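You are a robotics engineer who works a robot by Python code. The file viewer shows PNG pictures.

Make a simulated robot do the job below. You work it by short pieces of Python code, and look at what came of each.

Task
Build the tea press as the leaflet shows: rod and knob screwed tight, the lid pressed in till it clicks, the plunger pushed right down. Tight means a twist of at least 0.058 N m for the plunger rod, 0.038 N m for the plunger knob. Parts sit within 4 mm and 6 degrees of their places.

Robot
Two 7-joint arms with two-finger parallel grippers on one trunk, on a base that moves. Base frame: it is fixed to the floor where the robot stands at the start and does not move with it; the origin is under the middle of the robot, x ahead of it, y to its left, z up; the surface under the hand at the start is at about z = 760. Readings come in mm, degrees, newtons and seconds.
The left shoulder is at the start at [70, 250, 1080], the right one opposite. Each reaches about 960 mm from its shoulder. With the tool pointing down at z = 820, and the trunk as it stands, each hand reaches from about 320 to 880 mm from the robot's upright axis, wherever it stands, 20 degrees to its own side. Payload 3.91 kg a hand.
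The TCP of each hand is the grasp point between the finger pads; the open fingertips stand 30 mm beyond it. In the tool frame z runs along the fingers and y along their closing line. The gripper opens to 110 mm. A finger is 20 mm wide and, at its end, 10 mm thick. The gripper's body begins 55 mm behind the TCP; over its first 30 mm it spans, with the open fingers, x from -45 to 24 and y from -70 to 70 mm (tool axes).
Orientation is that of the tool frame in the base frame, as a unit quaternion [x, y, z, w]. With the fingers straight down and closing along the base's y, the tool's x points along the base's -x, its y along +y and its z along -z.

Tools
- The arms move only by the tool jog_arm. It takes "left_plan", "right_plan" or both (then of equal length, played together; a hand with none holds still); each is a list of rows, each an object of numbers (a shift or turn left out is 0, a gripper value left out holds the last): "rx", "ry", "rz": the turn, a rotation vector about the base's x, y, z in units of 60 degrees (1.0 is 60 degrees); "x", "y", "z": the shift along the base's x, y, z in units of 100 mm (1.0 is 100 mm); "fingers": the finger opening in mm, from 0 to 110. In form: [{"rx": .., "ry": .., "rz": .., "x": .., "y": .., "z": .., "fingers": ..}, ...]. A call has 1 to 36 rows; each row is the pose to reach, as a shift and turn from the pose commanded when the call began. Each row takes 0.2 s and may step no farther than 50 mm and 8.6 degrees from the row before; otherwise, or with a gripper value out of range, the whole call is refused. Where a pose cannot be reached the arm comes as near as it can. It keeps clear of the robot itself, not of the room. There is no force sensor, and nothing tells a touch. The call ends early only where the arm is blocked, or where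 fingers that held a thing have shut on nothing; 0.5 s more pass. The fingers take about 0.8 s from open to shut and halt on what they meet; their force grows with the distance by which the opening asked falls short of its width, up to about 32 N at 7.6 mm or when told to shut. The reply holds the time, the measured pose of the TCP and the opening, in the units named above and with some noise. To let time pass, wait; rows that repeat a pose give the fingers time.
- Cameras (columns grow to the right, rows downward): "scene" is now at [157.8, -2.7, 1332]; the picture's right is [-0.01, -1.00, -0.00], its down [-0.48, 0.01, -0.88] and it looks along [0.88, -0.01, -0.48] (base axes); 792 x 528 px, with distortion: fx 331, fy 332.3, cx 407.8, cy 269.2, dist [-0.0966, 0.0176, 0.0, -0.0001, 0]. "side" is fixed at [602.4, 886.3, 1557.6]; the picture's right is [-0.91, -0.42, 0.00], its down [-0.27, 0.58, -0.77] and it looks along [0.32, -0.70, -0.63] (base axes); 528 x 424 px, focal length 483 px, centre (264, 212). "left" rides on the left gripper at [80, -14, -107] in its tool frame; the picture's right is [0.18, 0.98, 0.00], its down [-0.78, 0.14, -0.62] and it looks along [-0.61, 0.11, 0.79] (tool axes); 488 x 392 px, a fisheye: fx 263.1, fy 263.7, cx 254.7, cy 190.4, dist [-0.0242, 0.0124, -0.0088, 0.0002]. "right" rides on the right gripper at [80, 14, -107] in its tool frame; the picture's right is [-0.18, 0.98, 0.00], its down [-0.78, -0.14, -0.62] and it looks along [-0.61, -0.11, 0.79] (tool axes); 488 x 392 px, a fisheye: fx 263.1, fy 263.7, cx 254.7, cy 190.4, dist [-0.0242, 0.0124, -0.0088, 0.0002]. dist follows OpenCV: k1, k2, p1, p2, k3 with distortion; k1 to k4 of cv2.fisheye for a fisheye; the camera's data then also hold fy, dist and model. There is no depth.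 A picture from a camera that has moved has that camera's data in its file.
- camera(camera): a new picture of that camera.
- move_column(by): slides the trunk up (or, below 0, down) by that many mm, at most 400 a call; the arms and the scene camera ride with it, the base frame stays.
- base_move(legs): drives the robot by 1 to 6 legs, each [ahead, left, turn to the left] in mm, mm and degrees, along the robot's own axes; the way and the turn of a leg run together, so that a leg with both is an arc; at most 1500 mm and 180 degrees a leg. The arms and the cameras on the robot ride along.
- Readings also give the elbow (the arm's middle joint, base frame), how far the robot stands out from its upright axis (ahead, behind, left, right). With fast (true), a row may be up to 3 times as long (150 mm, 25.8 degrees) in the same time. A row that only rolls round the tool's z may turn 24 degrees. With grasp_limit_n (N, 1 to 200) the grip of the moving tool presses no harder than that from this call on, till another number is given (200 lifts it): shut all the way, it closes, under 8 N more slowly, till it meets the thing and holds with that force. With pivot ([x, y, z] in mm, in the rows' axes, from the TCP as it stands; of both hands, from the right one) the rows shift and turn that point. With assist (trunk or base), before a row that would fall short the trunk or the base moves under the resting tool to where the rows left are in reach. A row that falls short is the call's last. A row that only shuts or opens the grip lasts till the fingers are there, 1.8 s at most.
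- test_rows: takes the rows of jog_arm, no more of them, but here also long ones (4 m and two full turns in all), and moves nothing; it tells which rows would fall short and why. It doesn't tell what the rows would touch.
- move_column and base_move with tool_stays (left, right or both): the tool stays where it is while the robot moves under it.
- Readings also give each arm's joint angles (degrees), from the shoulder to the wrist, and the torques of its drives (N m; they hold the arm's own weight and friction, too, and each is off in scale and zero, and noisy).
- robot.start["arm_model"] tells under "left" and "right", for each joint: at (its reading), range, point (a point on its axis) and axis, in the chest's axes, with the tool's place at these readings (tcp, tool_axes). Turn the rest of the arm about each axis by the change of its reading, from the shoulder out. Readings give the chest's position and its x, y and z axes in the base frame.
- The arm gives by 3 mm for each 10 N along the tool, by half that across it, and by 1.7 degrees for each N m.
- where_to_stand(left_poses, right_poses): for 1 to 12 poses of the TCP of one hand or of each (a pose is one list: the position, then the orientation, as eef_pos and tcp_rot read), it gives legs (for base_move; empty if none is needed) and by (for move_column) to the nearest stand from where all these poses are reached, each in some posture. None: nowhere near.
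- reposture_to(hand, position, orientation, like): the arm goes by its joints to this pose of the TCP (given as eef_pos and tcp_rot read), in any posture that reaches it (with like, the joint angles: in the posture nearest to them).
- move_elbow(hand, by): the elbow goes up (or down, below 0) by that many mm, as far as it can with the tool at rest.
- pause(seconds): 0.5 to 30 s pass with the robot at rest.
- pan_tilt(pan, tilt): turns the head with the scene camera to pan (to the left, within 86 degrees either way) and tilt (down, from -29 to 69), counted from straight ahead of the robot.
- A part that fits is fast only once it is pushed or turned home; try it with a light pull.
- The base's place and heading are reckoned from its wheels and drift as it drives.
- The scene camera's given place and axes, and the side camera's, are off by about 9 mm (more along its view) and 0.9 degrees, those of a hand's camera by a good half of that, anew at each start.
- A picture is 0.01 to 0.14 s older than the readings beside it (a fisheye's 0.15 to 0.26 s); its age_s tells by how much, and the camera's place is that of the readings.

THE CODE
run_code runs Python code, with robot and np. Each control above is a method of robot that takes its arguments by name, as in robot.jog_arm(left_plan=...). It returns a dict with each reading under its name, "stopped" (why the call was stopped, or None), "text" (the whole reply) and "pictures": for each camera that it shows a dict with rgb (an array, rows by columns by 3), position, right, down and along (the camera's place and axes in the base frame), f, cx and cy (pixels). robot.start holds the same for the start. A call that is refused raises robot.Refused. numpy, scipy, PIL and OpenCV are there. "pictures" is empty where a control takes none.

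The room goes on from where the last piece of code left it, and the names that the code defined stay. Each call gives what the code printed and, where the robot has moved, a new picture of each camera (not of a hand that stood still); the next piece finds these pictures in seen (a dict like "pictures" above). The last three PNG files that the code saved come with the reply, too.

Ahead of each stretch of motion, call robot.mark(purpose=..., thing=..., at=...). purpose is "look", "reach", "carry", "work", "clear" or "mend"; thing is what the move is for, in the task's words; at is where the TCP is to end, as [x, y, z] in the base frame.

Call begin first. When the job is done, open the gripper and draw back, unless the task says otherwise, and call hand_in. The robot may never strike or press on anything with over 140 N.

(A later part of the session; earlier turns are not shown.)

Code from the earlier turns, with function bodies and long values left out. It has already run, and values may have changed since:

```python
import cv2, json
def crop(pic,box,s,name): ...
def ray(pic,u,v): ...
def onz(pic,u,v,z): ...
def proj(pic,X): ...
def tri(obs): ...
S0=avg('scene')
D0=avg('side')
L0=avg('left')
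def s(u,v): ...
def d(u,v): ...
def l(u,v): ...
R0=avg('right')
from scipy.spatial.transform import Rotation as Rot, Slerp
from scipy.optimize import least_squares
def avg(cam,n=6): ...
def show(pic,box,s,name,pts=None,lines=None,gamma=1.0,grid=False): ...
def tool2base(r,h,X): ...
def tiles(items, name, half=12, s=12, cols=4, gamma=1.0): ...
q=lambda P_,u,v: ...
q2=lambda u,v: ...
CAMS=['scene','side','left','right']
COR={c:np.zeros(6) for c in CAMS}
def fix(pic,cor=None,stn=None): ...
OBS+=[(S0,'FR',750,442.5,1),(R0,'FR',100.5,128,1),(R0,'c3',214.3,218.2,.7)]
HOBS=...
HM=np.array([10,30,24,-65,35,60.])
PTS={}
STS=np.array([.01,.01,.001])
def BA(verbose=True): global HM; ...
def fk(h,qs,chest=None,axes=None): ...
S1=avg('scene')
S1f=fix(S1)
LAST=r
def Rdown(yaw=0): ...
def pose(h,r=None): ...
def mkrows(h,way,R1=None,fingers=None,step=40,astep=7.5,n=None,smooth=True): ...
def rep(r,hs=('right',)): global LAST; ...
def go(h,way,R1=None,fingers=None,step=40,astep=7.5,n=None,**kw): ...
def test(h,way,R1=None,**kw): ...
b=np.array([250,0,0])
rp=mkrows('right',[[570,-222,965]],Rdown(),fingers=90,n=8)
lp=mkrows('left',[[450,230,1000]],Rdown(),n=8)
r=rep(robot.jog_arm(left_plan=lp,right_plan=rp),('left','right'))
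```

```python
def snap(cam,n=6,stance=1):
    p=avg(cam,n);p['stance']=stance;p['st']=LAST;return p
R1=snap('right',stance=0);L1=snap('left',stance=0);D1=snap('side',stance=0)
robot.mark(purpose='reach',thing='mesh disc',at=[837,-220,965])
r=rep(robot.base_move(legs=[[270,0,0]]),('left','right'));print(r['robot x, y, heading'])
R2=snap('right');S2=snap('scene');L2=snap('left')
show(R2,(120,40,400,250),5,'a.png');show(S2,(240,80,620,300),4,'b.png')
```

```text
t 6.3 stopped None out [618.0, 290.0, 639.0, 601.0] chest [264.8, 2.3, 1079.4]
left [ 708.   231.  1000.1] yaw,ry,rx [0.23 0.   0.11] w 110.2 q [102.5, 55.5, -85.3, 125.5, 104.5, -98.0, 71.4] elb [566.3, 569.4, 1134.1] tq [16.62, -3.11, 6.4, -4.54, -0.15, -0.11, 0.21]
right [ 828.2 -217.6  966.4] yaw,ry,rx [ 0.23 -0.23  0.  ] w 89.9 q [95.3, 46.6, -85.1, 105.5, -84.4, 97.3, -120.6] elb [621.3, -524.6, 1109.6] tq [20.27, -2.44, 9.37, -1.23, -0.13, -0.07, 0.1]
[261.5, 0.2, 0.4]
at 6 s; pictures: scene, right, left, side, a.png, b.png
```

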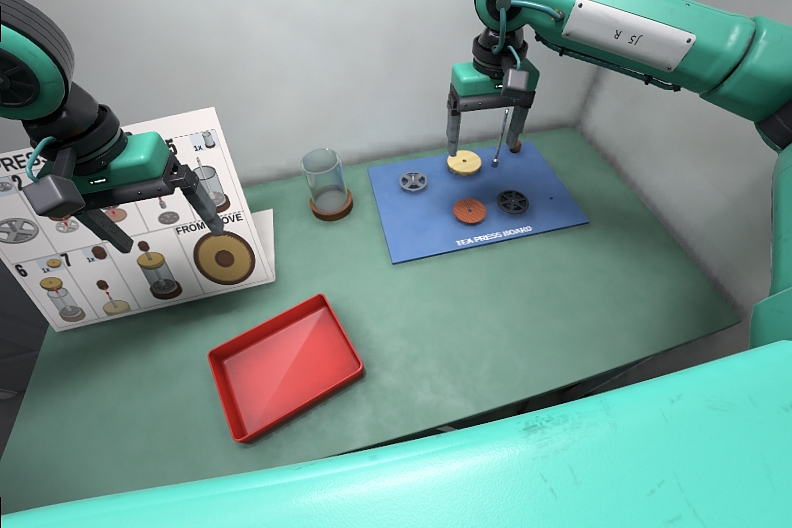

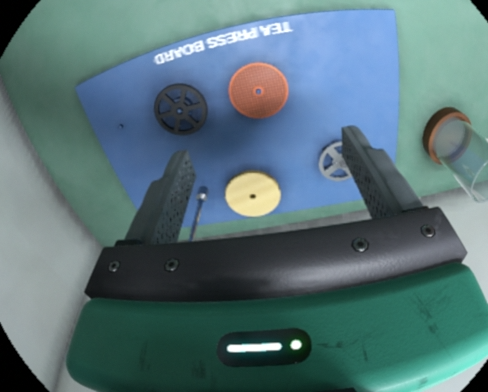

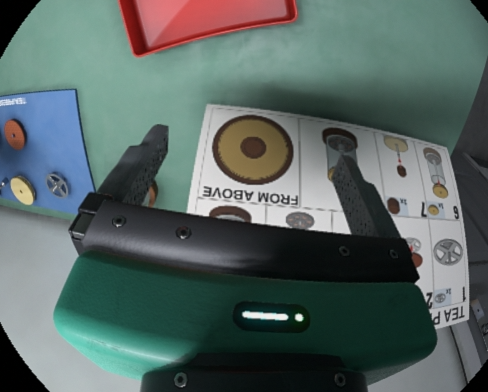

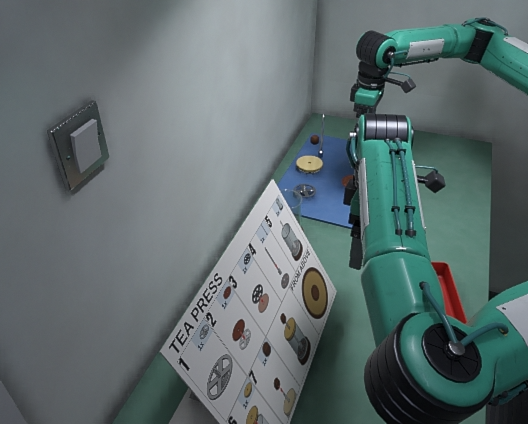

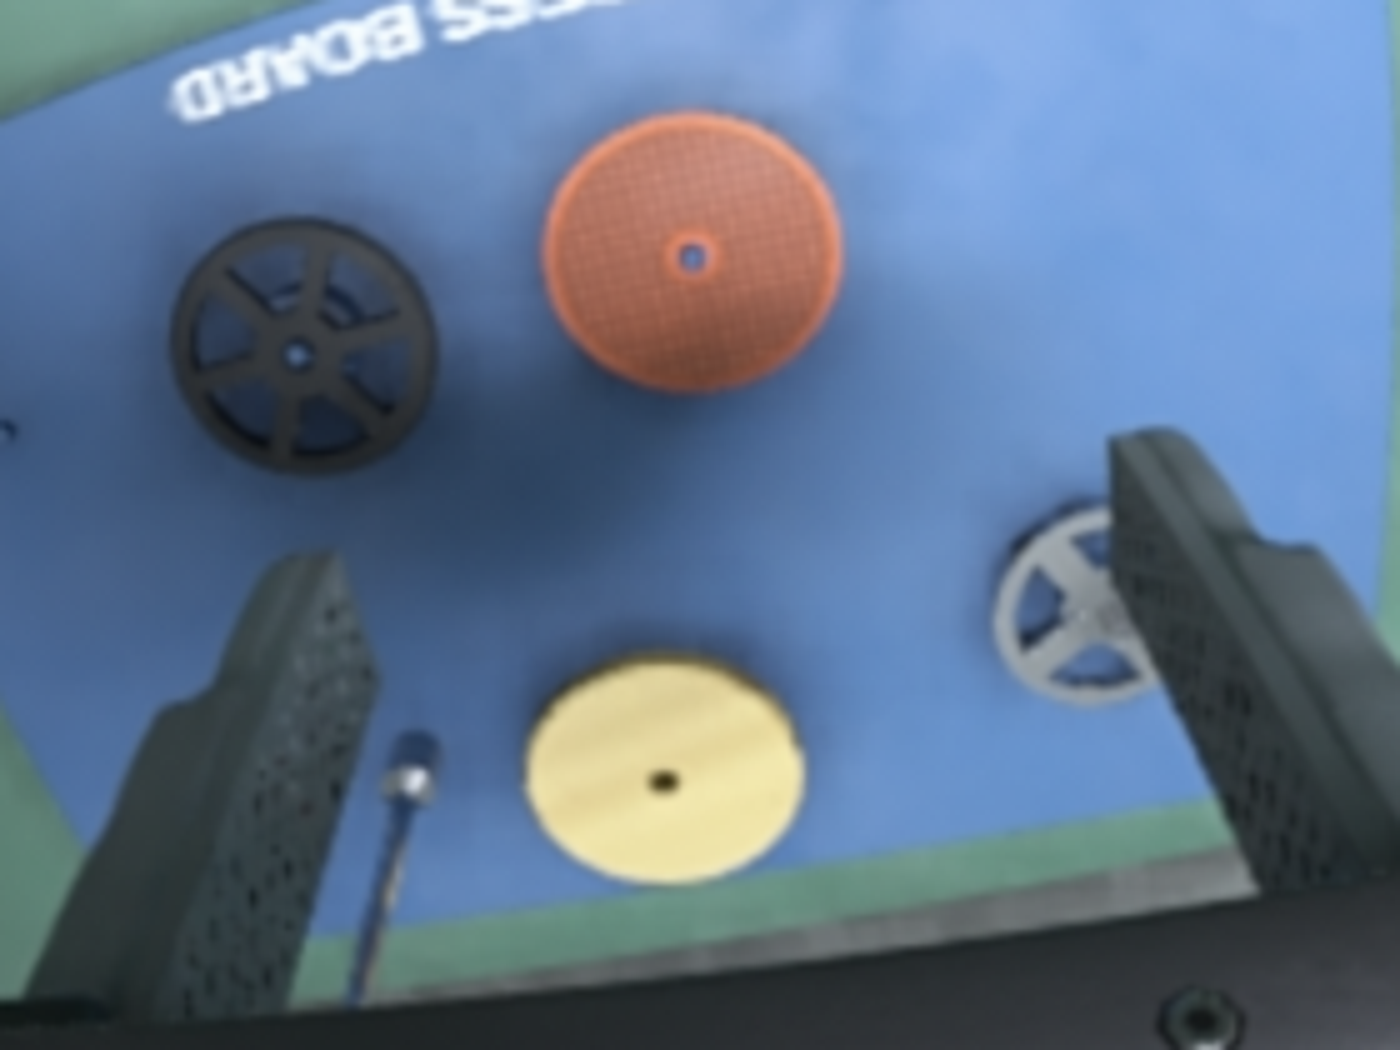

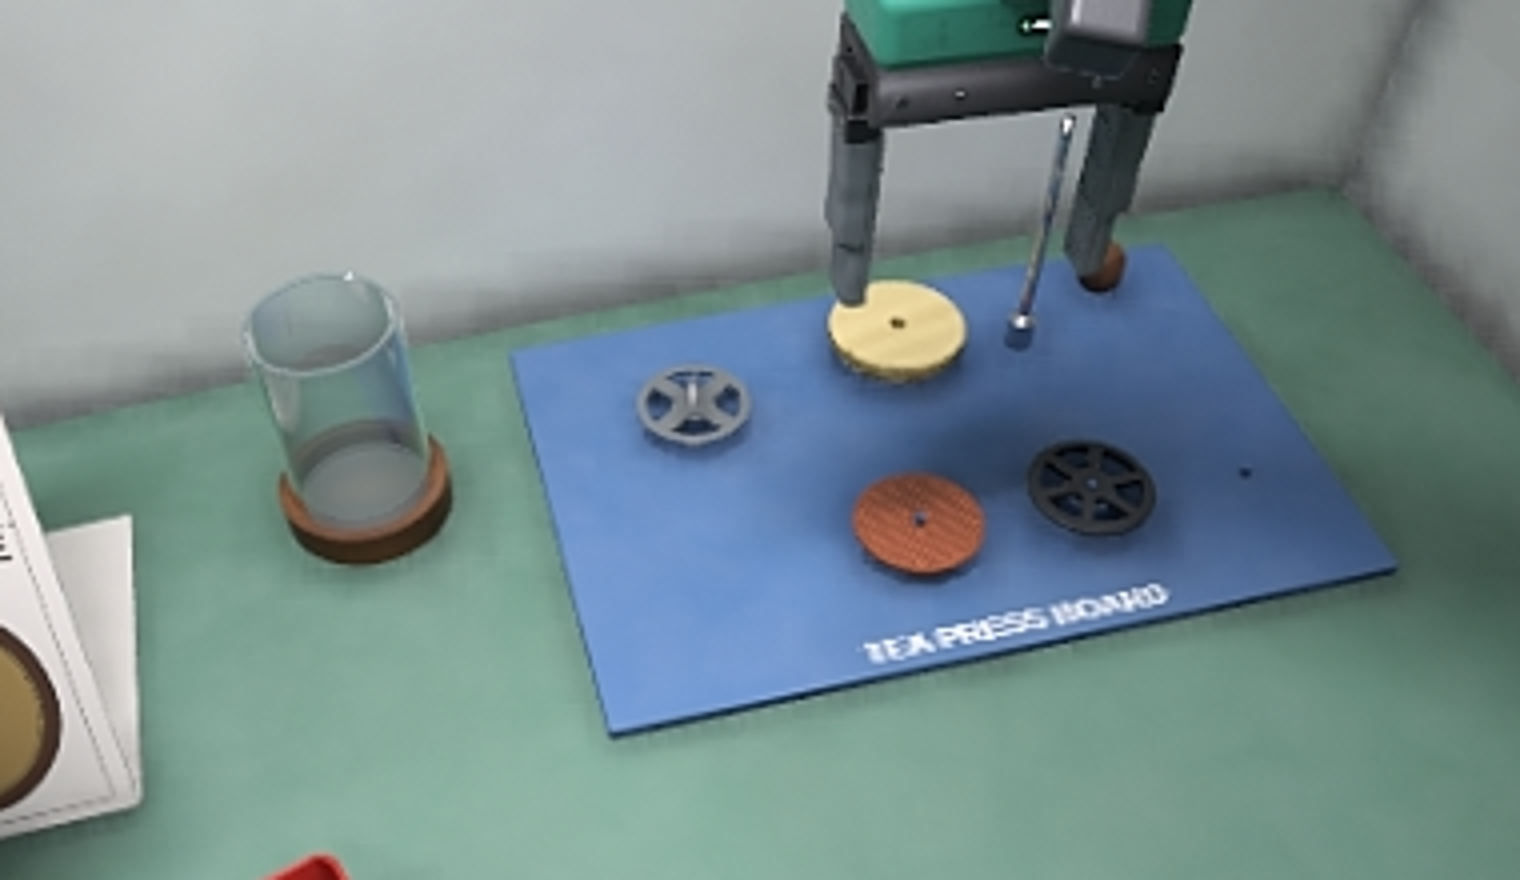

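```python
STS[:]=[6,6,.6]
def add(pic,box,s_,sg=.4,**kw):
    for k,(u,v) in kw.items(): OBS.append((pic,k,box[0]+u/s_-.5,box[1]+v/s_-.5,sg))
add(R2,(120,40),5,mesh=(692,257),spiral=(297,354),lid=(663,781),hole=(8,430))
add(S2,(240,80),4,mesh=(920,520),spiral=(1092,483),lid=(898,323),hole=(1245,472),c1=(511,353),c2=(612,733),c3=(1397,567),c4=(1163,243),cross=(693,404),rodtop=(1069,116))
OBS+=[(S2,'FR',740,321,1),(R2,'c3',76,88,1),(R2,'c2',394,10,1)]
BA(False)
it=[(p,*proj(fix(p),PTS[n])[0]) for p,n in ((R2,'c3'),(R2,'c2'),(R2,'hole'),(L2,'c2'),(L2,'mesh'),(L2,'lid'),(L2,'cross'),(R1,'FR'),(S2,'FR'),(S1,'c1'),(S1,'c2'),(S1,'c3'),(S1,'mesh'),(S1,'lid'),(S1,'FR'),(S2,'cross'))]
tiles(it,'a.png')
it2=[(p,*proj(fix(p),tool2base(p['st'],h,[x*HM[0],y*p['st'][h+'_gripper_width']/2,30]))[0]) for p,h in ((R2,'right'),(S2,'right'),(S2,'left'),(S1,'right')) for y in (-1,1) for x in (1,-1)]
tiles(it2,'b.png')
```

```text
at 6 s; pictures: a.png, b.png
```

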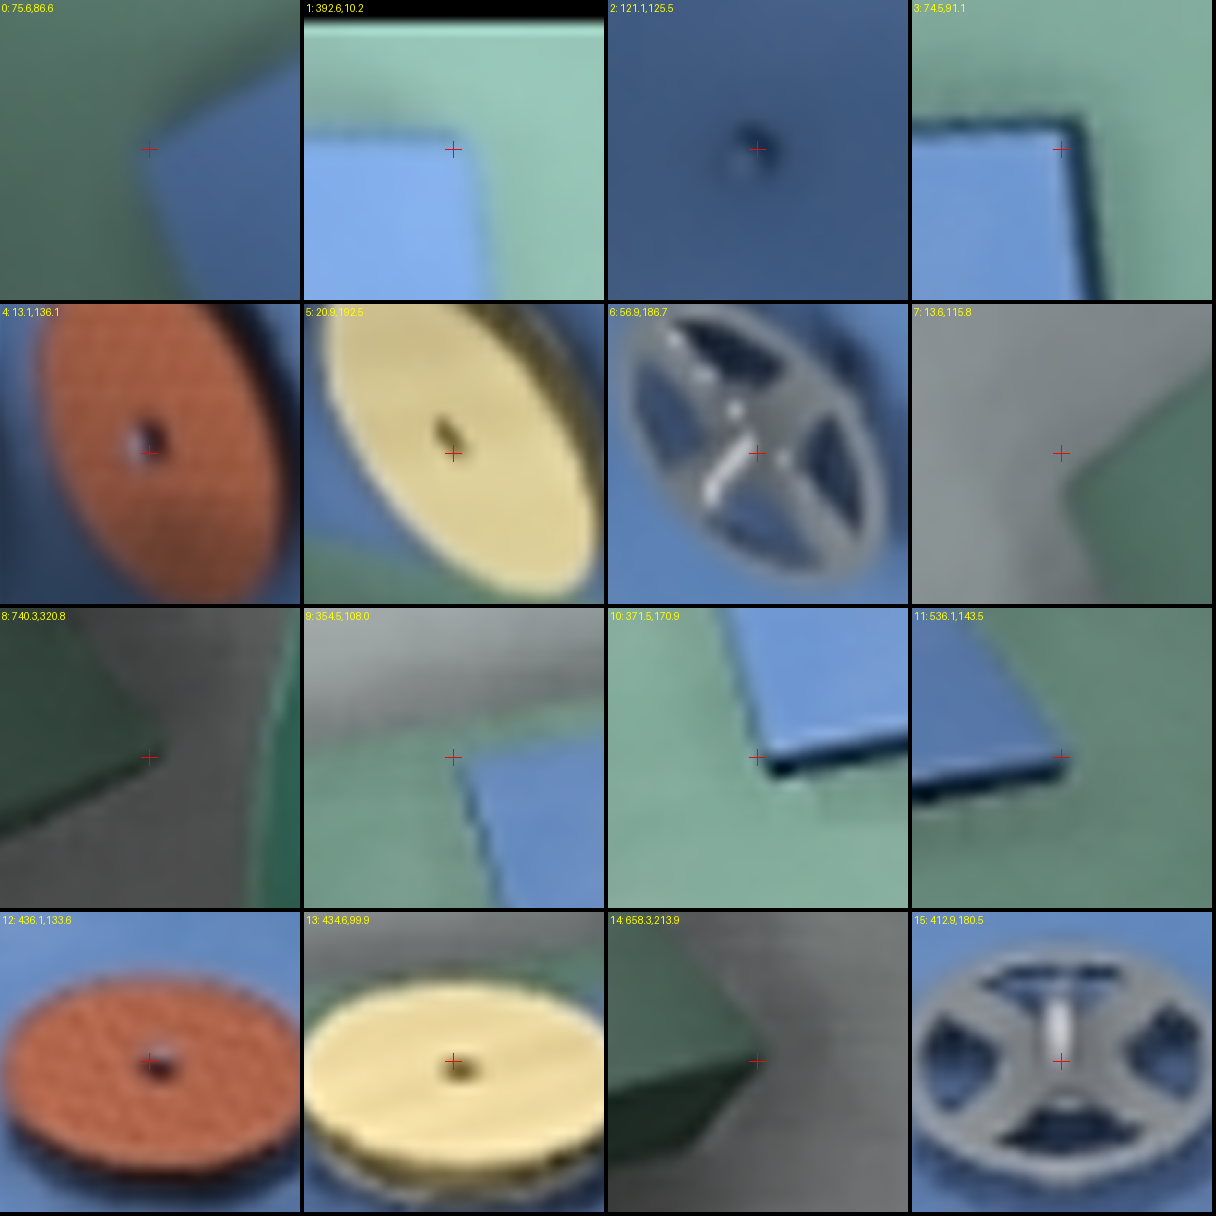

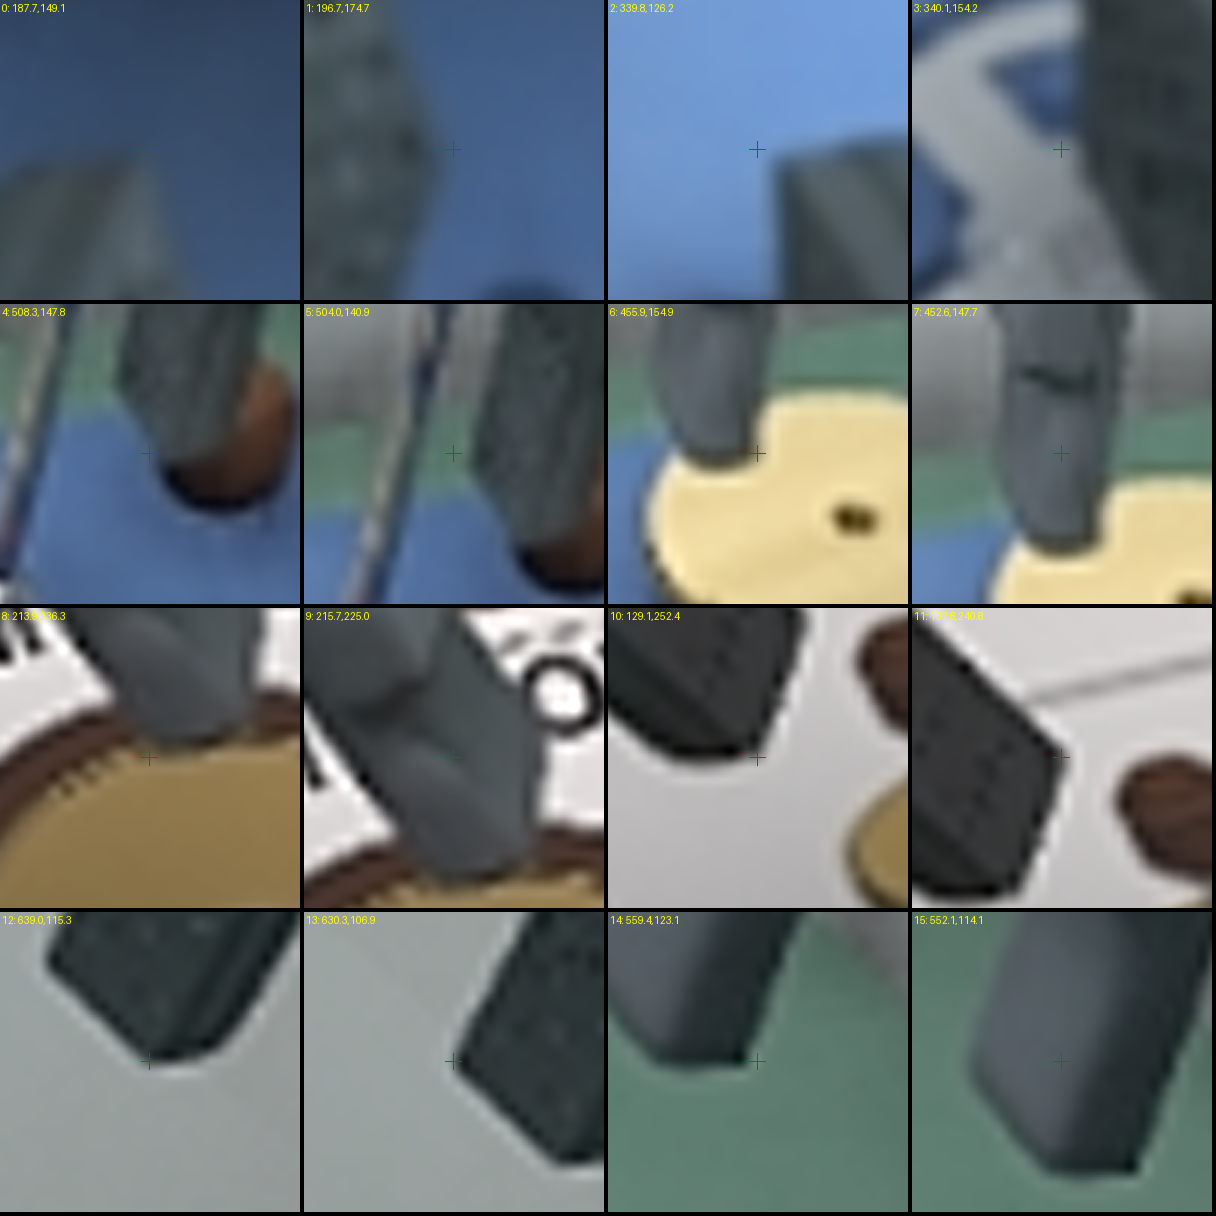

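```python
from scipy.ndimage import map_coordinates, gaussian_filter1d
PAR={};PRIOR={};FAC={}
def par(n,v,sg=None):
    if n not in PAR: PAR[n]=np.atleast_1d(np.array(v,float)).copy()
    if sg is not None: PRIOR[n]=(np.atleast_1d(np.array(v,float)).copy(),np.atleast_1d(np.array(sg,float)))
    return n
for c in CAMS:
    par('cam_'+c,np.zeros(6),[9,9,12,.9,.9,.9] if c in('scene','side') else [4,4,5,.5,.5,.5]);PAR['cam_'+c]=COR[c].copy()
par('stance',[0,0,0],[6,6,.6]);par('hm',[9.5,30,23,-62,25,45.],[1,.3,3,20,20,20])
for n,v in PTS.items(): par(n,v,[100,100,100])
PICN=[0]
def pname(pic):
    if 'id' not in pic:
        PICN[0]+=1;pic['id']='p%d'%PICN[0]
        A=np.stack([pic['right'],pic['down'],pic['along']],1);U,_,Vt=np.linalg.svd(A);pic['A']=U@Vt
        par(pic['id'],np.zeros(6),[.3,.3,.3,.08,.08,.08])
    return ['cam_'+pic['cam'],pic['id']]+(['stance'] if pic['stance']==0 or pic['cam']=='side' else [])
def rod_(v): return cv2.Rodrigues(np.radians(np.array(v,float)))[0]
def fix(pic):
    ns=pname(pic);c=PAR[ns[0]]+PAR[ns[1]];A=pic['A']
    pos=pic['position']+A@c[:3];A=A@rod_(c[3:])
    if len(ns)>2:
        s_=PAR['stance'];Rz=rod_([0,0,s_[2]]);pos=Rz@pos+[s_[0],s_[1],0];A=Rz@A
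    p=dict(pic);p.update(position=pos,right=A[:,0],down=A[:,1],along=A[:,2],Af=A);return p
def nominal(pic):
    pname(pic);p,R=pose(pic['cam'],pic['st']);R=R.as_matrix();return R.T@(pic['position']-p),R.T@pic['A']
NOM={}
for h,ps in (('right',(R0,R1,R2)),('left',(L0,L1,L2))):
    nn=[nominal(p) for p in ps];print(h,[n[0] for n in nn])
    NOM[h]=(np.mean([n[0] for n in nn],0),Rot.from_matrix([n[1] for n in nn]).mean().as_matrix())
def intool(pic):
    c=PAR['cam_'+pic['cam']];pos,A=NOM[pic['cam']];pos=pos+A@c[:3];A=A@rod_(c[3:])
    p=dict(pic);p.update(position=pos,right=A[:,0],down=A[:,1],along=A[:,2],Af=A);return p
def f_pt(pic,n,u,v,sg=.4,z0=775):
    ns=pname(pic)
    if n not in PAR: par(n,onz(fix(pic),u,v,z0),[100,100,100])
    FAC[(pic['id'],pic['cam'],n)]=(ns+[n],lambda:(proj(fix(pic),PAR[n][:3])[0]-[u,v])/sg)
def f_hand(pic,h,k,u,v,sg,wn):
    ns=pname(pic);par(wn,0,1.)
    def f():
        hm=PAR['hm'];T=[k[1]*hm[0],k[2]*(pic['st'][h+'_gripper_width']+PAR[wn][0])/2,hm[1]] if k[0]=='t' else [hm[2],k[2]*hm[4+k[1]],hm[3]]
        if pic['cam']==h: return (proj(intool(pic),T)[0]-[u,v])/sg
        return (proj(fix(pic),tool2base(pic['st'],h,T))[0]-[u,v])/sg
    if pic['cam']!=h and pic['stance']==0:
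        def g():
            s_=PAR['stance'].copy();PAR['stance'][:]=0;o=f();PAR['stance'][:]=s_;return o
        FAC[(pic['id'],pic['cam'],h,k)]=(ns[:2]+['hm',wn],g)
    else: FAC[(pic['id'],pic['cam'],h,k)]=(ns+['hm',wn],f)
def solve(names=(),iters=6):
    keys=list(PAR);off={};n=0
    for k in keys: off[k]=n;n+=len(PAR[k])
    for it in range(iters):
        H=np.eye(n)*1e-9;g=np.zeros(n)
        for k,(m,sg) in PRIOR.items():
            i=np.arange(off[k],off[k]+len(m));H[i,i]+=1/sg**2;g[i]+=(PAR[k]-m)/sg**2
        bad=[]
        for key,(ns,f) in FAC.items():
            r0=np.atleast_1d(f());J=[];idx=[]
            for k in ns:
                for j in range(len(PAR[k])):
                    PAR[k][j]+=1e-3;J.append((f()-r0)/1e-3);PAR[k][j]-=1e-3;idx.append(off[k]+j)
            J=np.array(J).reshape(len(idx),-1).T;w=1/np.sqrt(1+(r0/2)**2)
            H[np.ix_(idx,idx)]+=J.T@(J*w[:,None]);g[idx]+=J.T@(w*r0)
            if np.sqrt(np.mean(r0**2))>2: bad.append((key,round(float(np.sqrt(np.mean(r0**2))),1)))
        dx=-np.linalg.solve(H,g)
        for k in keys: PAR[k]+=dx[off[k]:off[k]+len(PAR[k])]
    sd=np.sqrt(np.diag(np.linalg.inv(H)))
    for k in names: print(k,PAR[k],'+-',sd[off[k]:off[k]+len(PAR[k])])
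    print('bad',bad)
for pic,n,u,v,sg in OBS: f_pt(pic,n,u,v,sg*(2 if n in('hole','FR') else 1))
for pic,h,k,u,v,sg in HOBS: f_hand(pic,h,k,u,v,sg,'w0'+h)
for i,n,du,dv in ((0,'c3',-1.3,.2),(1,'c2',1.1,-1.4),(3,'c2',.1,-1.4),(5,'lid',-.2,-1.2),(7,'FR',-.2,2.6),(8,'FR',1.2,-1.2),(9,'c1',.6,.5),(10,'c2',1,0),(11,'c3',.8,0),(13,'lid',.5,.6),(14,'FR',.9,-.9)):
    f_pt(it[i][0],n,it[i][1]+du,it[i][2]+dv,.5)
for i,h,du,dv,wn in ((0,'right',-1,.2,'w1'),(1,'right',-1,.6,'w1'),(2,'right',1.4,.5,'w1'),(5,'right',1.6,.6,'w1'),(10,'left',-.2,-.2,'w0left'),(11,'left',.5,-.6,'w0left'),(12,'right',-.2,0,'w0right'),(13,'right',0,0,'w0right'),(14,'right',-1.1,.3,'w0right')):
    f_hand(it2[i][0],h,('t',(1,-1)[i%2],(-1,1)[(i//2)%2]),it2[i][1]+du,it2[i][2]+dv,.5 if i<4 else .7,wn)
FAC['level']=(['c1','c2','c3','c4'],lambda:np.array([PAR[k][2]-PAR['c3'][2] for k in('c1','c2','c4')])/.5)
def circ(c,r,a): a=np.radians(a);return np.stack([c[0]+r*np.cos(a),c[1]+r*np.sin(a),np.full(len(a),c[2])],1)
def edges(fp,c,r,angs,w=(1,0,-1),rng=3,sign=-1):
    im=fp['rgb'].astype(float)@np.array(w,float);angs=np.array(angs,float)
    p=proj(fp,circ(c,r,angs));t=proj(fp,circ(c,r,angs+.5))-p;t/=np.linalg.norm(t,axis=1)[:,None]
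    nn=np.stack([t[:,1],-t[:,0]],1);nn*=np.sign(((proj(fp,circ(c,r+.1,angs))-p)*nn).sum(1))[:,None]
    ts=np.arange(-rng-2,rng+2.01,.1);out=[]
    for pi,ni in zip(p,nn):
        q_=pi+ts[:,None]*ni;v=map_coordinates(im,[q_[:,1],q_[:,0]],order=1,mode='nearest')
        g=sign*gaussian_filter1d(v,6,order=1);g[:20]=g[-20:]=-1e9;out.append(q_[np.argmax(g)])
    return np.array(out)
def camrays(pic,E):
    p=dict(pic);p.update(position=np.zeros(3),right=np.array([1.,0,0]),down=np.array([0,1.,0]),along=np.array([0,0,1.]))
    return np.array([ray(p,u,v)[1] for u,v in E])
def f_circ(pic,n,angs,w=(1,0,-1),rng=3,sign=-1,sg=.2):
    ns=pname(pic);E=edges(fix(pic),PAR[n][:3],PAR[n][3],angs,w,rng,sign);D=camrays(pic,E)
    s_=sg*np.sqrt(len(E)/5)
    def f():
        p=fix(pic);d=D@p['Af'].T;c=PAR[n];t=(c[2]-p['position'][2])/d[:,2];X=p['position']+d*t[:,None]
        return (np.hypot(X[:,0]-c[0],X[:,1]-c[1])-c[3])/t*pic['f']/s_
    FAC[(pic['id'],pic['cam'],n)]=(ns+[n],f);return E
solve(['cam_right','cam_left','cam_scene','stance','hm','w0right','w1','mesh','spiral','lid','cross','c3'])
A360=np.arange(0,360,10)
par('meshC',list(PAR['mesh']-[0,0,1])+[32.5],[50]*4);par('lidC',list(PAR['lid'])+[38],[50]*4);par('spiralC',list(PAR['spiral'])+[32.5],[50]*4)
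for k in range(2):
    Es=[f_circ(p,'meshC',A360) for p in (R2,S2,S0,L0,D0)]
    solve(['meshC'],3)
show(R2,(215,50,305,130),10,'a.png',Es[0],[proj(fix(R2),circ(PAR['meshC'],PAR['meshC'][3],np.arange(0,361,5)))])
solve(['cam_right','mesh','meshC','c3'])
```

```text
right [array([  80.61,   12.4 , -106.74]), array([  80.98,   12.5 , -108.26]), array([  79.81,   13.02, -108.62])]
left [array([  79.84,  -15.43, -106.07]), array([  81.05,  -15.92, -107.27]), array([  80.56,  -15.86, -107.03])]
cam_right [-4.25  1.11  7.41 -0.41  0.03 -0.48] +- [0.21 0.52 0.68 0.18 0.08 0.05]
cam_left [ 1.02  3.27 -4.94 -0.48  0.3  -0.35] +- [0.33 0.54 0.74 0.18 0.1  0.06]
cam_scene [-0.05 -0.37 16.49 -0.37 -1.2   0.23] +- [1.29 1.02 0.57 0.12 0.12 0.07]
stance [-2.3  -1.44  0.23] +- [1.15 1.87 0.12]
hm [  9.5   29.98  23.18 -62.58  25.13  45.75] +- [0.08 0.3  0.75 0.79 0.37 0.66]
w0right [0.9] +- [0.48]
w1 [0.86] +- [0.49]
mesh [ 839.85 -222.61  779.99] +- [1.06 0.63 1.59]
spiral [ 844.29 -318.06  782.  ] +- [1.18 1.02 1.85]
lid [ 983.7  -254.52  786.52] +- [1.75 0.88 1.77]
cross [ 951.   -128.09  777.71] +- [2.1  1.04 2.09]
c3 [ 771.4  -464.79  765.94] +- [1.07 1.19 1.27]
bad []
meshC [ 840.05 -222.33  778.22   33.98] +- [0.88 0.49 1.14 0.12]
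bad []
meshC [ 840.03 -222.33  778.26   33.98] +- [0.88 0.49 1.14 0.12]
bad []
cam_right [-4.26  1.27  7.48 -0.35  0.04 -0.49] +- [0.21 0.5  0.67 0.18 0.08 0.05]
mesh [ 839.51 -222.46  780.44] +- [1.02 0.62 1.5 ]
meshC [ 840.03 -222.33  778.26   33.98] +- [0.88 0.49 1.14 0.12]
c3 [ 771.08 -464.24  766.34] +- [1.05 1.14 1.21]
bad []
at 6 s; pictures: a.png
```

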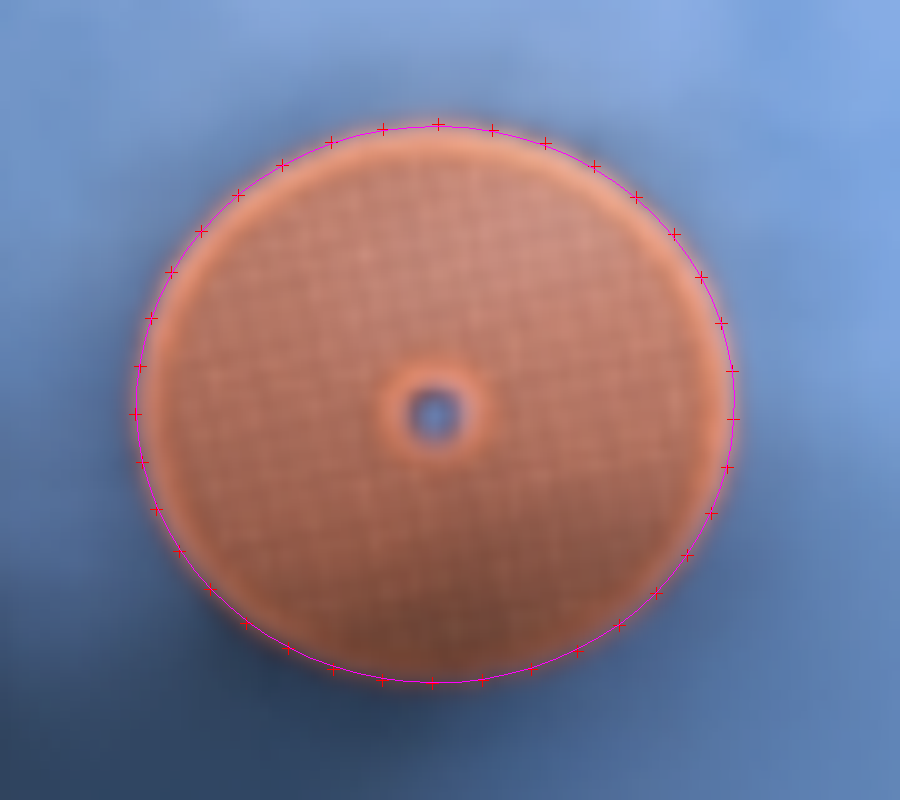

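```python
np.set_printoptions(precision=3)
print(LAST['pictures'].keys())
for p in (LAST['pictures'].get('right'),R2,robot.camera(camera='right')['pictures']['right']):
    if p: print(p['position'],p['right'],p['down'],p['along'],p['age_s'])
print(LAST['right_eef_pos'],LAST['right_tcp_rot'])
for h,ps in (('right',(R0,R1,R2)),('left',(L0,L1,L2))):
    for p in ps: print(h,nominal(p)[0],np.degrees(Rot.from_matrix(nominal(p)[1]@NOM[h][1].T).as_rotvec()))
    print(NOM[h][1].T)
np.set_printoptions(precision=2)
```

```text
dict_keys([])
[ 747.9 -204.9 1074.7] [0.176 0.984 0.   ] [ 0.773 -0.138  0.619] [ 0.61  -0.109 -0.785] 0.262
[ 747.9 -204.9 1074.7] [0.176 0.984 0.   ] [ 0.773 -0.138  0.619] [ 0.61  -0.109 -0.785] 0.262
[828.2, -217.6, 966.4] [-0.002, 1.0, 0.0, 0.002]
right [  80.614   12.4   -106.739] [-0.061 -0.033  0.03 ]
right [  80.984   12.5   -108.262] [ 0.026  0.067 -0.092]
right [  79.815   13.02  -108.62 ] [ 0.035 -0.034  0.063]
[[-0.179  0.984 -0.   ]
 [-0.775 -0.141 -0.615]
 [-0.606 -0.11   0.788]]
left [  79.844  -15.428 -106.072] [ 0.043 -0.039  0.033]
left [  81.047  -15.923 -107.27 ] [0.005 0.01  0.023]
left [  80.565  -15.864 -107.032] [-0.047  0.028 -0.056]
[[ 0.176  0.984  0.001]
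 [-0.776  0.14  -0.615]
 [-0.605  0.108  0.789]]
at 6 s; pictures: none, as the robot has not moved
```

```python
def ctcp(pic):
    a,b=fix(pic),intool(pic);R=a['Af']@b['Af'].T;return a['position']-R@b['position'],Rot.from_matrix(R)
def info(pic):
    p,R=ctcp(pic);print('ctcp',p,(R*Rdown().inv()).as_euler('zyx',degrees=True),'minus reading',p-pose(pic['cam'],pic['st'])[0])
robot.mark(purpose='reach',thing='mesh disc',at=[840,-222,802])
r=go('right',[[840,-222.3,845]],Rdown(),fingers=84)
R3=snap('right');print(r['pictures']['right']['position'],R3['position']);info(R3)
show(R3,(0,0,488,260),3,'a.png',proj(fix(R3),[PAR[k][:3] for k in('mesh','spiral','lid','cross','hole')]),[proj(fix(R3),circ(PAR['meshC'],PAR['meshC'][3],np.arange(0,361,5)))])
```

```text
t 7.7 stopped None out [635.0, 290.0, 639.0, 597.0] chest [266.7, 1.5, 1079.7]
right [ 843.3 -224.1  844.4] yaw,ry,rx [ 0.23  0.23 -0.12] w 84.0 q [84.7, 46.3, -89.5, 103.3, -94.4, 87.7, -123.0] elb [625.2, -525.0, 1051.1] tq [22.58, -0.32, 10.28, 0.63, -0.04, 0.02, 0.1]
Traceback (most recent call last):
  File "code16", line 8, in <module>
    R3=snap('right');print(r['pictures']['right']['position'],R3['position']);info(R3)
                           ~~~~~~~~~~~~~^^^^^^^^^
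KeyError: 'right'
at 8 s; pictures: scene, right, side
```

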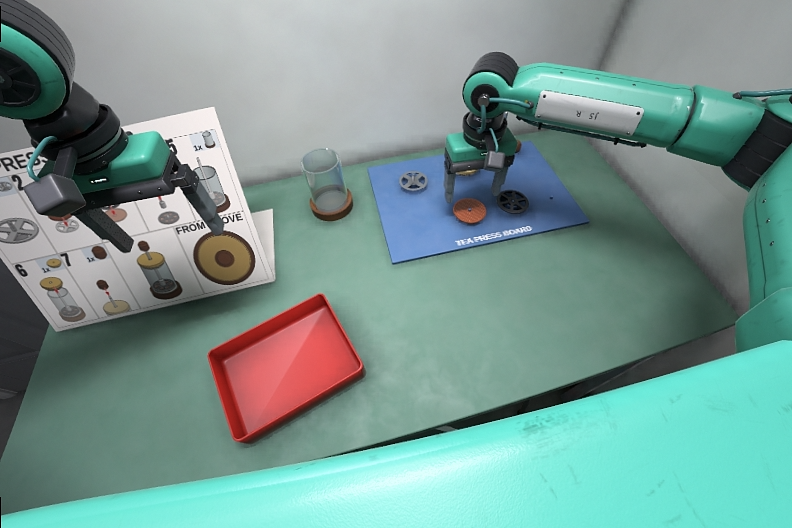

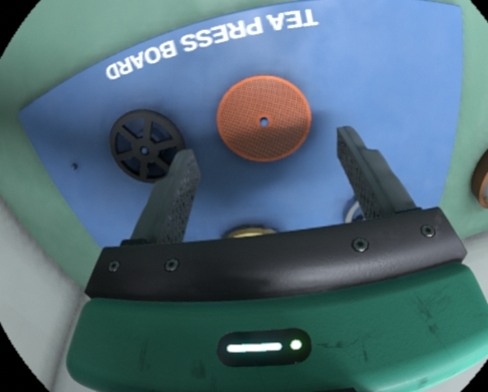

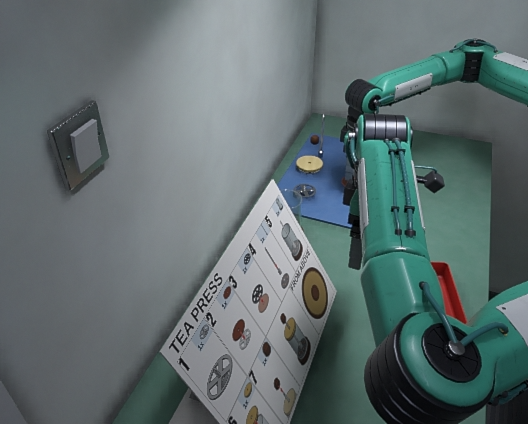

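```python
info(R3)
f_circ(R3,'meshC',A360,rng=4)
it3=[(R3,*proj(fix(R3),PAR[n][:3])[0]) for n in('c3','c2','spiral','mesh')]+[(R3,*proj(intool(R3),[x*PAR['hm'][0],y*42.4,30])[0]) for y in (-1,1) for x in (1,-1)]
tiles(it3,'b.png')
show(R3,(90,60,390,250),5,'a.png',None,[proj(fix(R3),circ(PAR['meshC'],PAR['meshC'][3],np.arange(0,361,5)))])
solve(['cam_right','mesh','meshC','c3',R3['id']])
```

```text
ctcp [ 843.11 -221.84  844.33] [ 0.14  0.15 -0.1 ] minus reading [-0.19  2.26 -0.07]
cam_right [-4.08  1.18  7.43 -0.38 -0.02 -0.48] +- [0.2  0.43 0.67 0.15 0.08 0.05]
mesh [ 840.72 -222.51  776.94] +- [0.82 0.53 1.38]
meshC [ 841.34 -222.38  774.58   33.99] +- [0.59 0.33 0.94 0.11]
c3 [ 771.43 -464.99  763.88] +- [0.88 0.99 1.1 ]
p11 [-0.3   0.36 -0.54 -0.07 -0.06 -0.01] +- [0.26 0.27 0.28 0.07 0.07 0.08]
bad []
at 8 s; pictures: b.png, a.png
```

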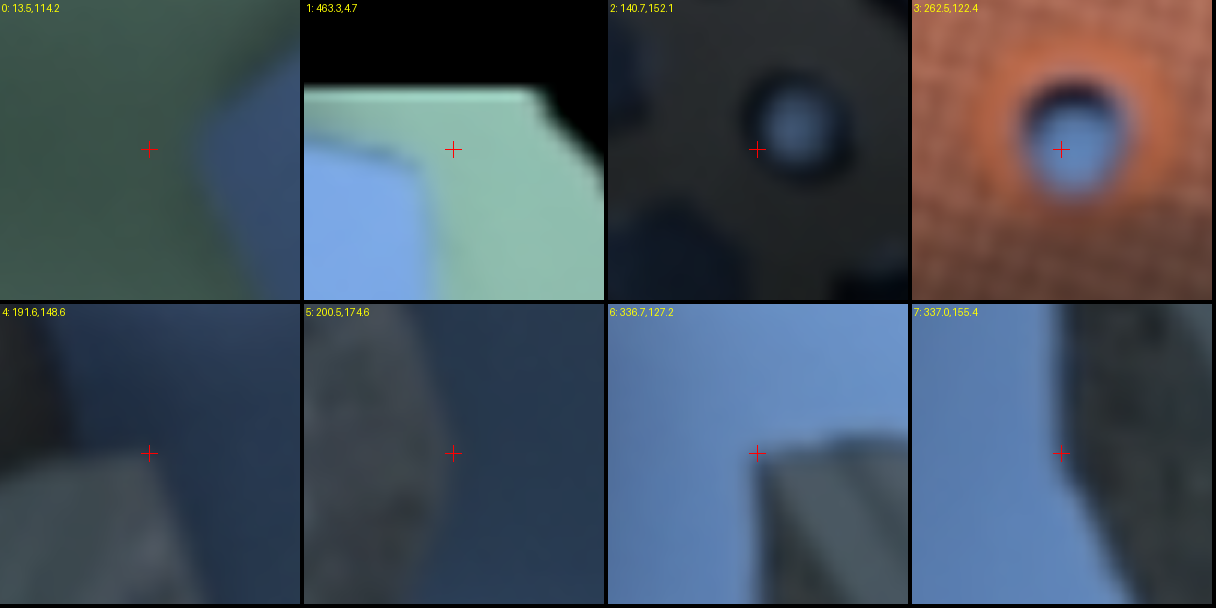

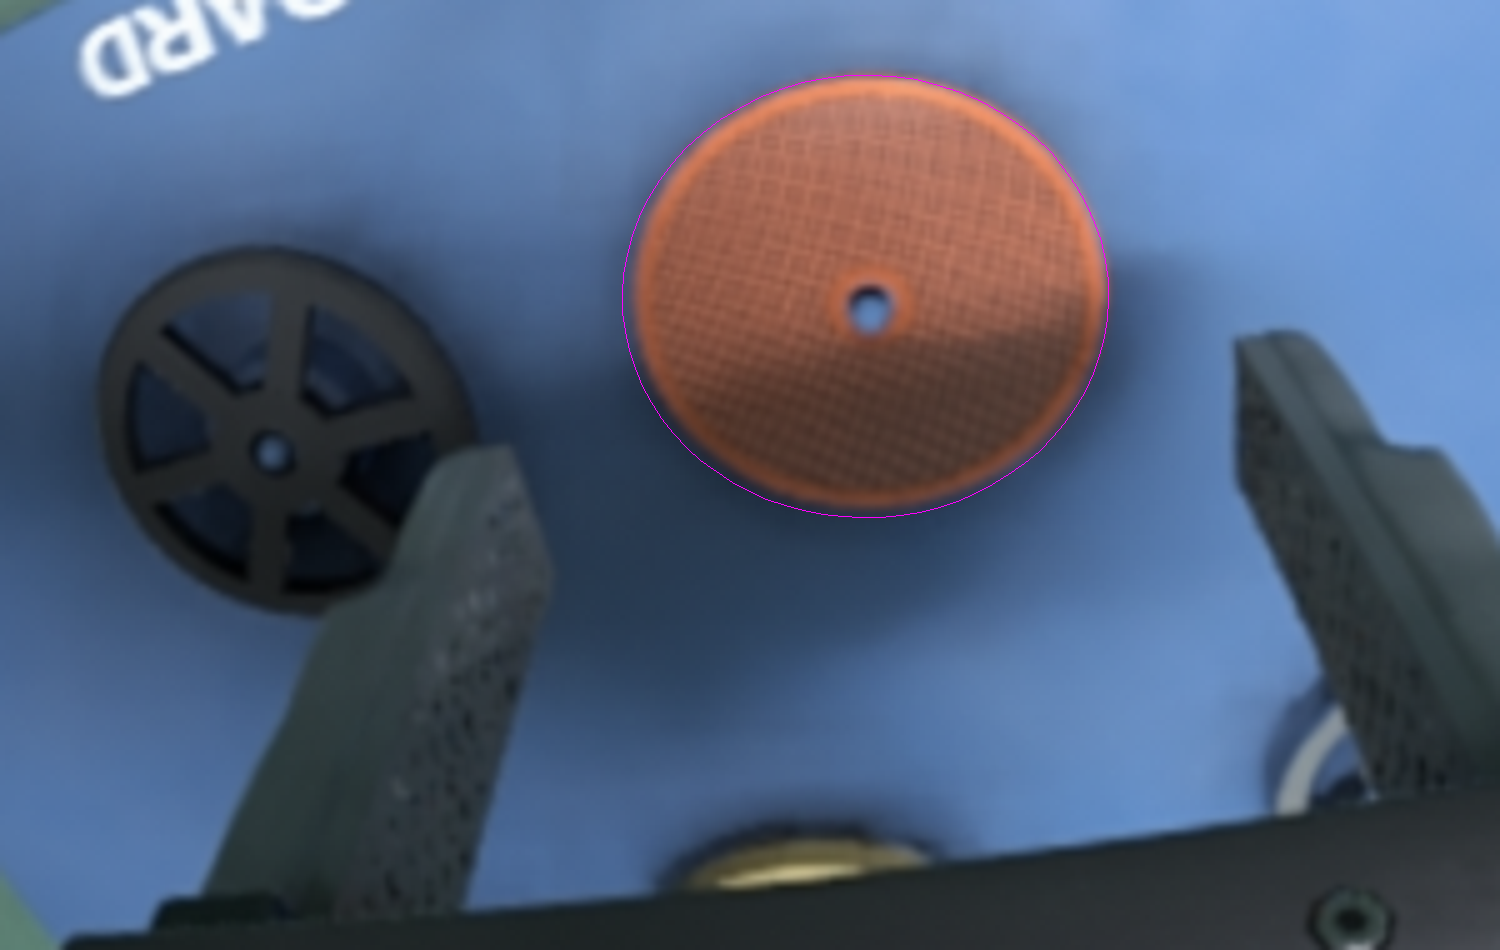

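```python
import time
def fitc(fp,c0,r0,angs,w=(1,0,-1),rng=3,sign=-1,free='z',ret=False):
    c=np.array(c0[:3],float);r_=r0
    for k in range(2):
        E=edges(fp,c,r_,angs,w,rng,sign);d=np.array([ray(fp,u,v)[1] for u,v in E])
        def f(x):
            z,rr=(x[2],r0) if free=='z' else (c0[2],x[2])
            X=fp['position']+d*((z-fp['position'][2])/d[:,2])[:,None];return np.hypot(X[:,0]-x[0],X[:,1]-x[1])-rr
        so=least_squares(f,[c[0],c[1],c[2] if free=='z' else r_],loss='soft_l1',f_scale=.2);x=so.x
        if free=='z': c=x.copy()
        else: c[:2]=x[:2];r_=x[2]
        rng=min(rng,2)
    o=np.r_[c,r_,np.median(abs(so.fun))]
    return (o,E) if ret else o
def wrap(p,cam): p=dict(p);p.update(cam=cam,stance=1,st=LAST);return p
def nf(p):
    c=PAR['cam_'+p['cam']];A=np.stack([p['right'],p['down'],p['along']],1);U,_,Vt=np.linalg.svd(A);A=U@Vt
    q_=dict(p);pos=p['position']+A@c[:3];A=A@rod_(c[3:]);q_.update(position=pos,right=A[:,0],down=A[:,1],along=A[:,2],Af=A);return q_
print(R3['position'],fitc(nf(R3),PAR['meshC'],34,A360))
p=wrap(seen['right'],'right');print(p['position'],p['age_s'],fitc(nf(p),PAR['meshC'],34,A360))
for i in range(3):
    time.sleep(.5);p=wrap(robot.camera(camera='right')['pictures']['right'],'right');print(p['position'],p['age_s'],fitc(nf(p),PAR['meshC'],34,A360))
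print(R2['position'],fitc(nf(R2),PAR['meshC'],34,A360))
```

```text
[ 762.9 -209.2  952.4] [ 841.69 -221.86  772.84   34.      0.08]
[ 762.9 -209.2  952.4] 0.24 [ 841.67 -221.87  772.9    34.      0.08]
[ 762.9 -209.2  952.4] 0.24 [ 841.68 -221.87  772.86   34.      0.09]
[ 762.9 -209.2  952.4] 0.24 [ 841.69 -221.85  772.87   34.      0.09]
[ 762.9 -209.2  952.4] 0.24 [ 841.69 -221.87  772.86   34.      0.09]
[ 747.9 -204.9 1074.7] [ 840.02 -222.61  779.45   34.      0.03]
at 8 s; pictures: none, as the robot has not moved
```

```python
S3=snap('scene');L3=snap('left')
for i,n,du,dv in ((0,'c3',3.6,-.6),(1,'c2',-2.6,1.2),(2,'spiral',3.4,-1.7),(3,'mesh',1.2,-.3)): f_pt(R3,n,it3[i][1]+du,it3[i][2]+dv,.5)
for i,du,dv in ((4,0,-.2),(5,.4,0),(6,-.2,0),(7,-.3,.6)): f_hand(R3,'right',('t',(1,-1)[i%2],(-1,1)[(i//2)%2]),it3[i][1]+du,it3[i][2]+dv,.4,'w1')
f_circ(R3,'meshC',A360)
for k in PAR:
    if k[0]=='p' and k[1:].isdigit(): PRIOR[k]=(np.zeros(6),np.array([1,1,1,.15,.15,.15]))
def pname(pic):
    if 'id' not in pic:
        PICN[0]+=1;pic['id']='p%d'%PICN[0]
        A=np.stack([pic['right'],pic['down'],pic['along']],1);U,_,Vt=np.linalg.svd(A);pic['A']=U@Vt
        par(pic['id'],np.zeros(6),[1,1,1,.15,.15,.15])
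    return ['cam_'+pic['cam'],pic['id']]+(['stance'] if pic['stance']==0 or pic['cam']=='side' else [])
f_circ(S3,'meshC',A360)
solve(['cam_right','cam_scene','stance','mesh','meshC','spiral','c2','c3',R0['id'],R1['id'],R2['id'],R3['id'],S2['id'],S3['id']])
print(S2['position'],S3['position'],S2['along'],S3['along'],L2['position'],L3['position'])
it4=[(p,*proj(fix(p),tool2base(p['st'],h,[x*9.5,y*42.4,30]))[0]) for p,h in ((S3,'right'),) for y in (-1,1) for x in (1,-1)]
it4+=[(p,*proj(fix(p),PAR[n][:3])[0]) for p in (S2,S3) for n in('c1','c2','c3','cross')]+[(p,*proj(fix(p),PAR[n][:3])[0]) for p in (L2,L3) for n in('c2','lid')]
tiles(it4,'a.png')
show(L3,(0,80,120,230),8,'b.png')
```

```text
cam_right [-4.1   1.47  7.53 -0.26 -0.01 -0.51] +- [0.22 0.52 0.7  0.18 0.08 0.05]
cam_scene [-0.22 -2.39 16.72 -0.64 -1.19  0.25] +- [1.62 1.18 0.84 0.14 0.15 0.1 ]
stance [-1.78 -0.16  0.2 ] +- [1.34 2.12 0.13]
mesh [ 840.73 -222.4   777.56] +- [1.04 0.68 1.5 ]
meshC [ 841.04 -222.36  775.17   34.02] +- [0.94 0.63 1.16 0.12]
spiral [ 844.93 -317.98  779.43] +- [1.14 1.08 1.69]
c2 [753.31 -46.85 763.89] +- [0.9  0.66 1.2 ]
c3 [ 771.99 -464.89  763.64] +- [1.06 1.28 1.24]
p1 [-0.09  0.49 -0.11 -0.1  -0.03 -0.03] +- [0.94 0.93 0.99 0.13 0.12 0.15]
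p2 [-0.05 -0.03 -0.08  0.01 -0.02  0.  ] +- [0.97 0.92 0.96 0.14 0.13 0.13]
p3 [ 0.21 -0.77  2.46  0.02  0.03  0.06] +- [0.71 0.73 0.72 0.12 0.12 0.11]
p11 [-0.52  0.9  -2.06 -0.04 -0.03  0.01] +- [0.64 0.68 0.75 0.13 0.11 0.1 ]
p9 [-0.28 -0.24  0.3  -0.03 -0.02 -0.01] +- [0.88 0.83 0.77 0.1  0.1  0.11]
p12 [ 0.03 -0.1   0.3  -0.06 -0.01  0.  ] +- [0.91 0.91 0.97 0.1  0.1  0.15]
bad []
[ 392.   -14.5 1288.3] [ 393.5  -14.6 1288.1] [ 0.54 -0.11 -0.83] [ 0.54 -0.11 -0.83] [ 627.5  214.6 1107.1] [ 628.6  215.9 1105.3]
at 8 s; pictures: a.png, b.png
```

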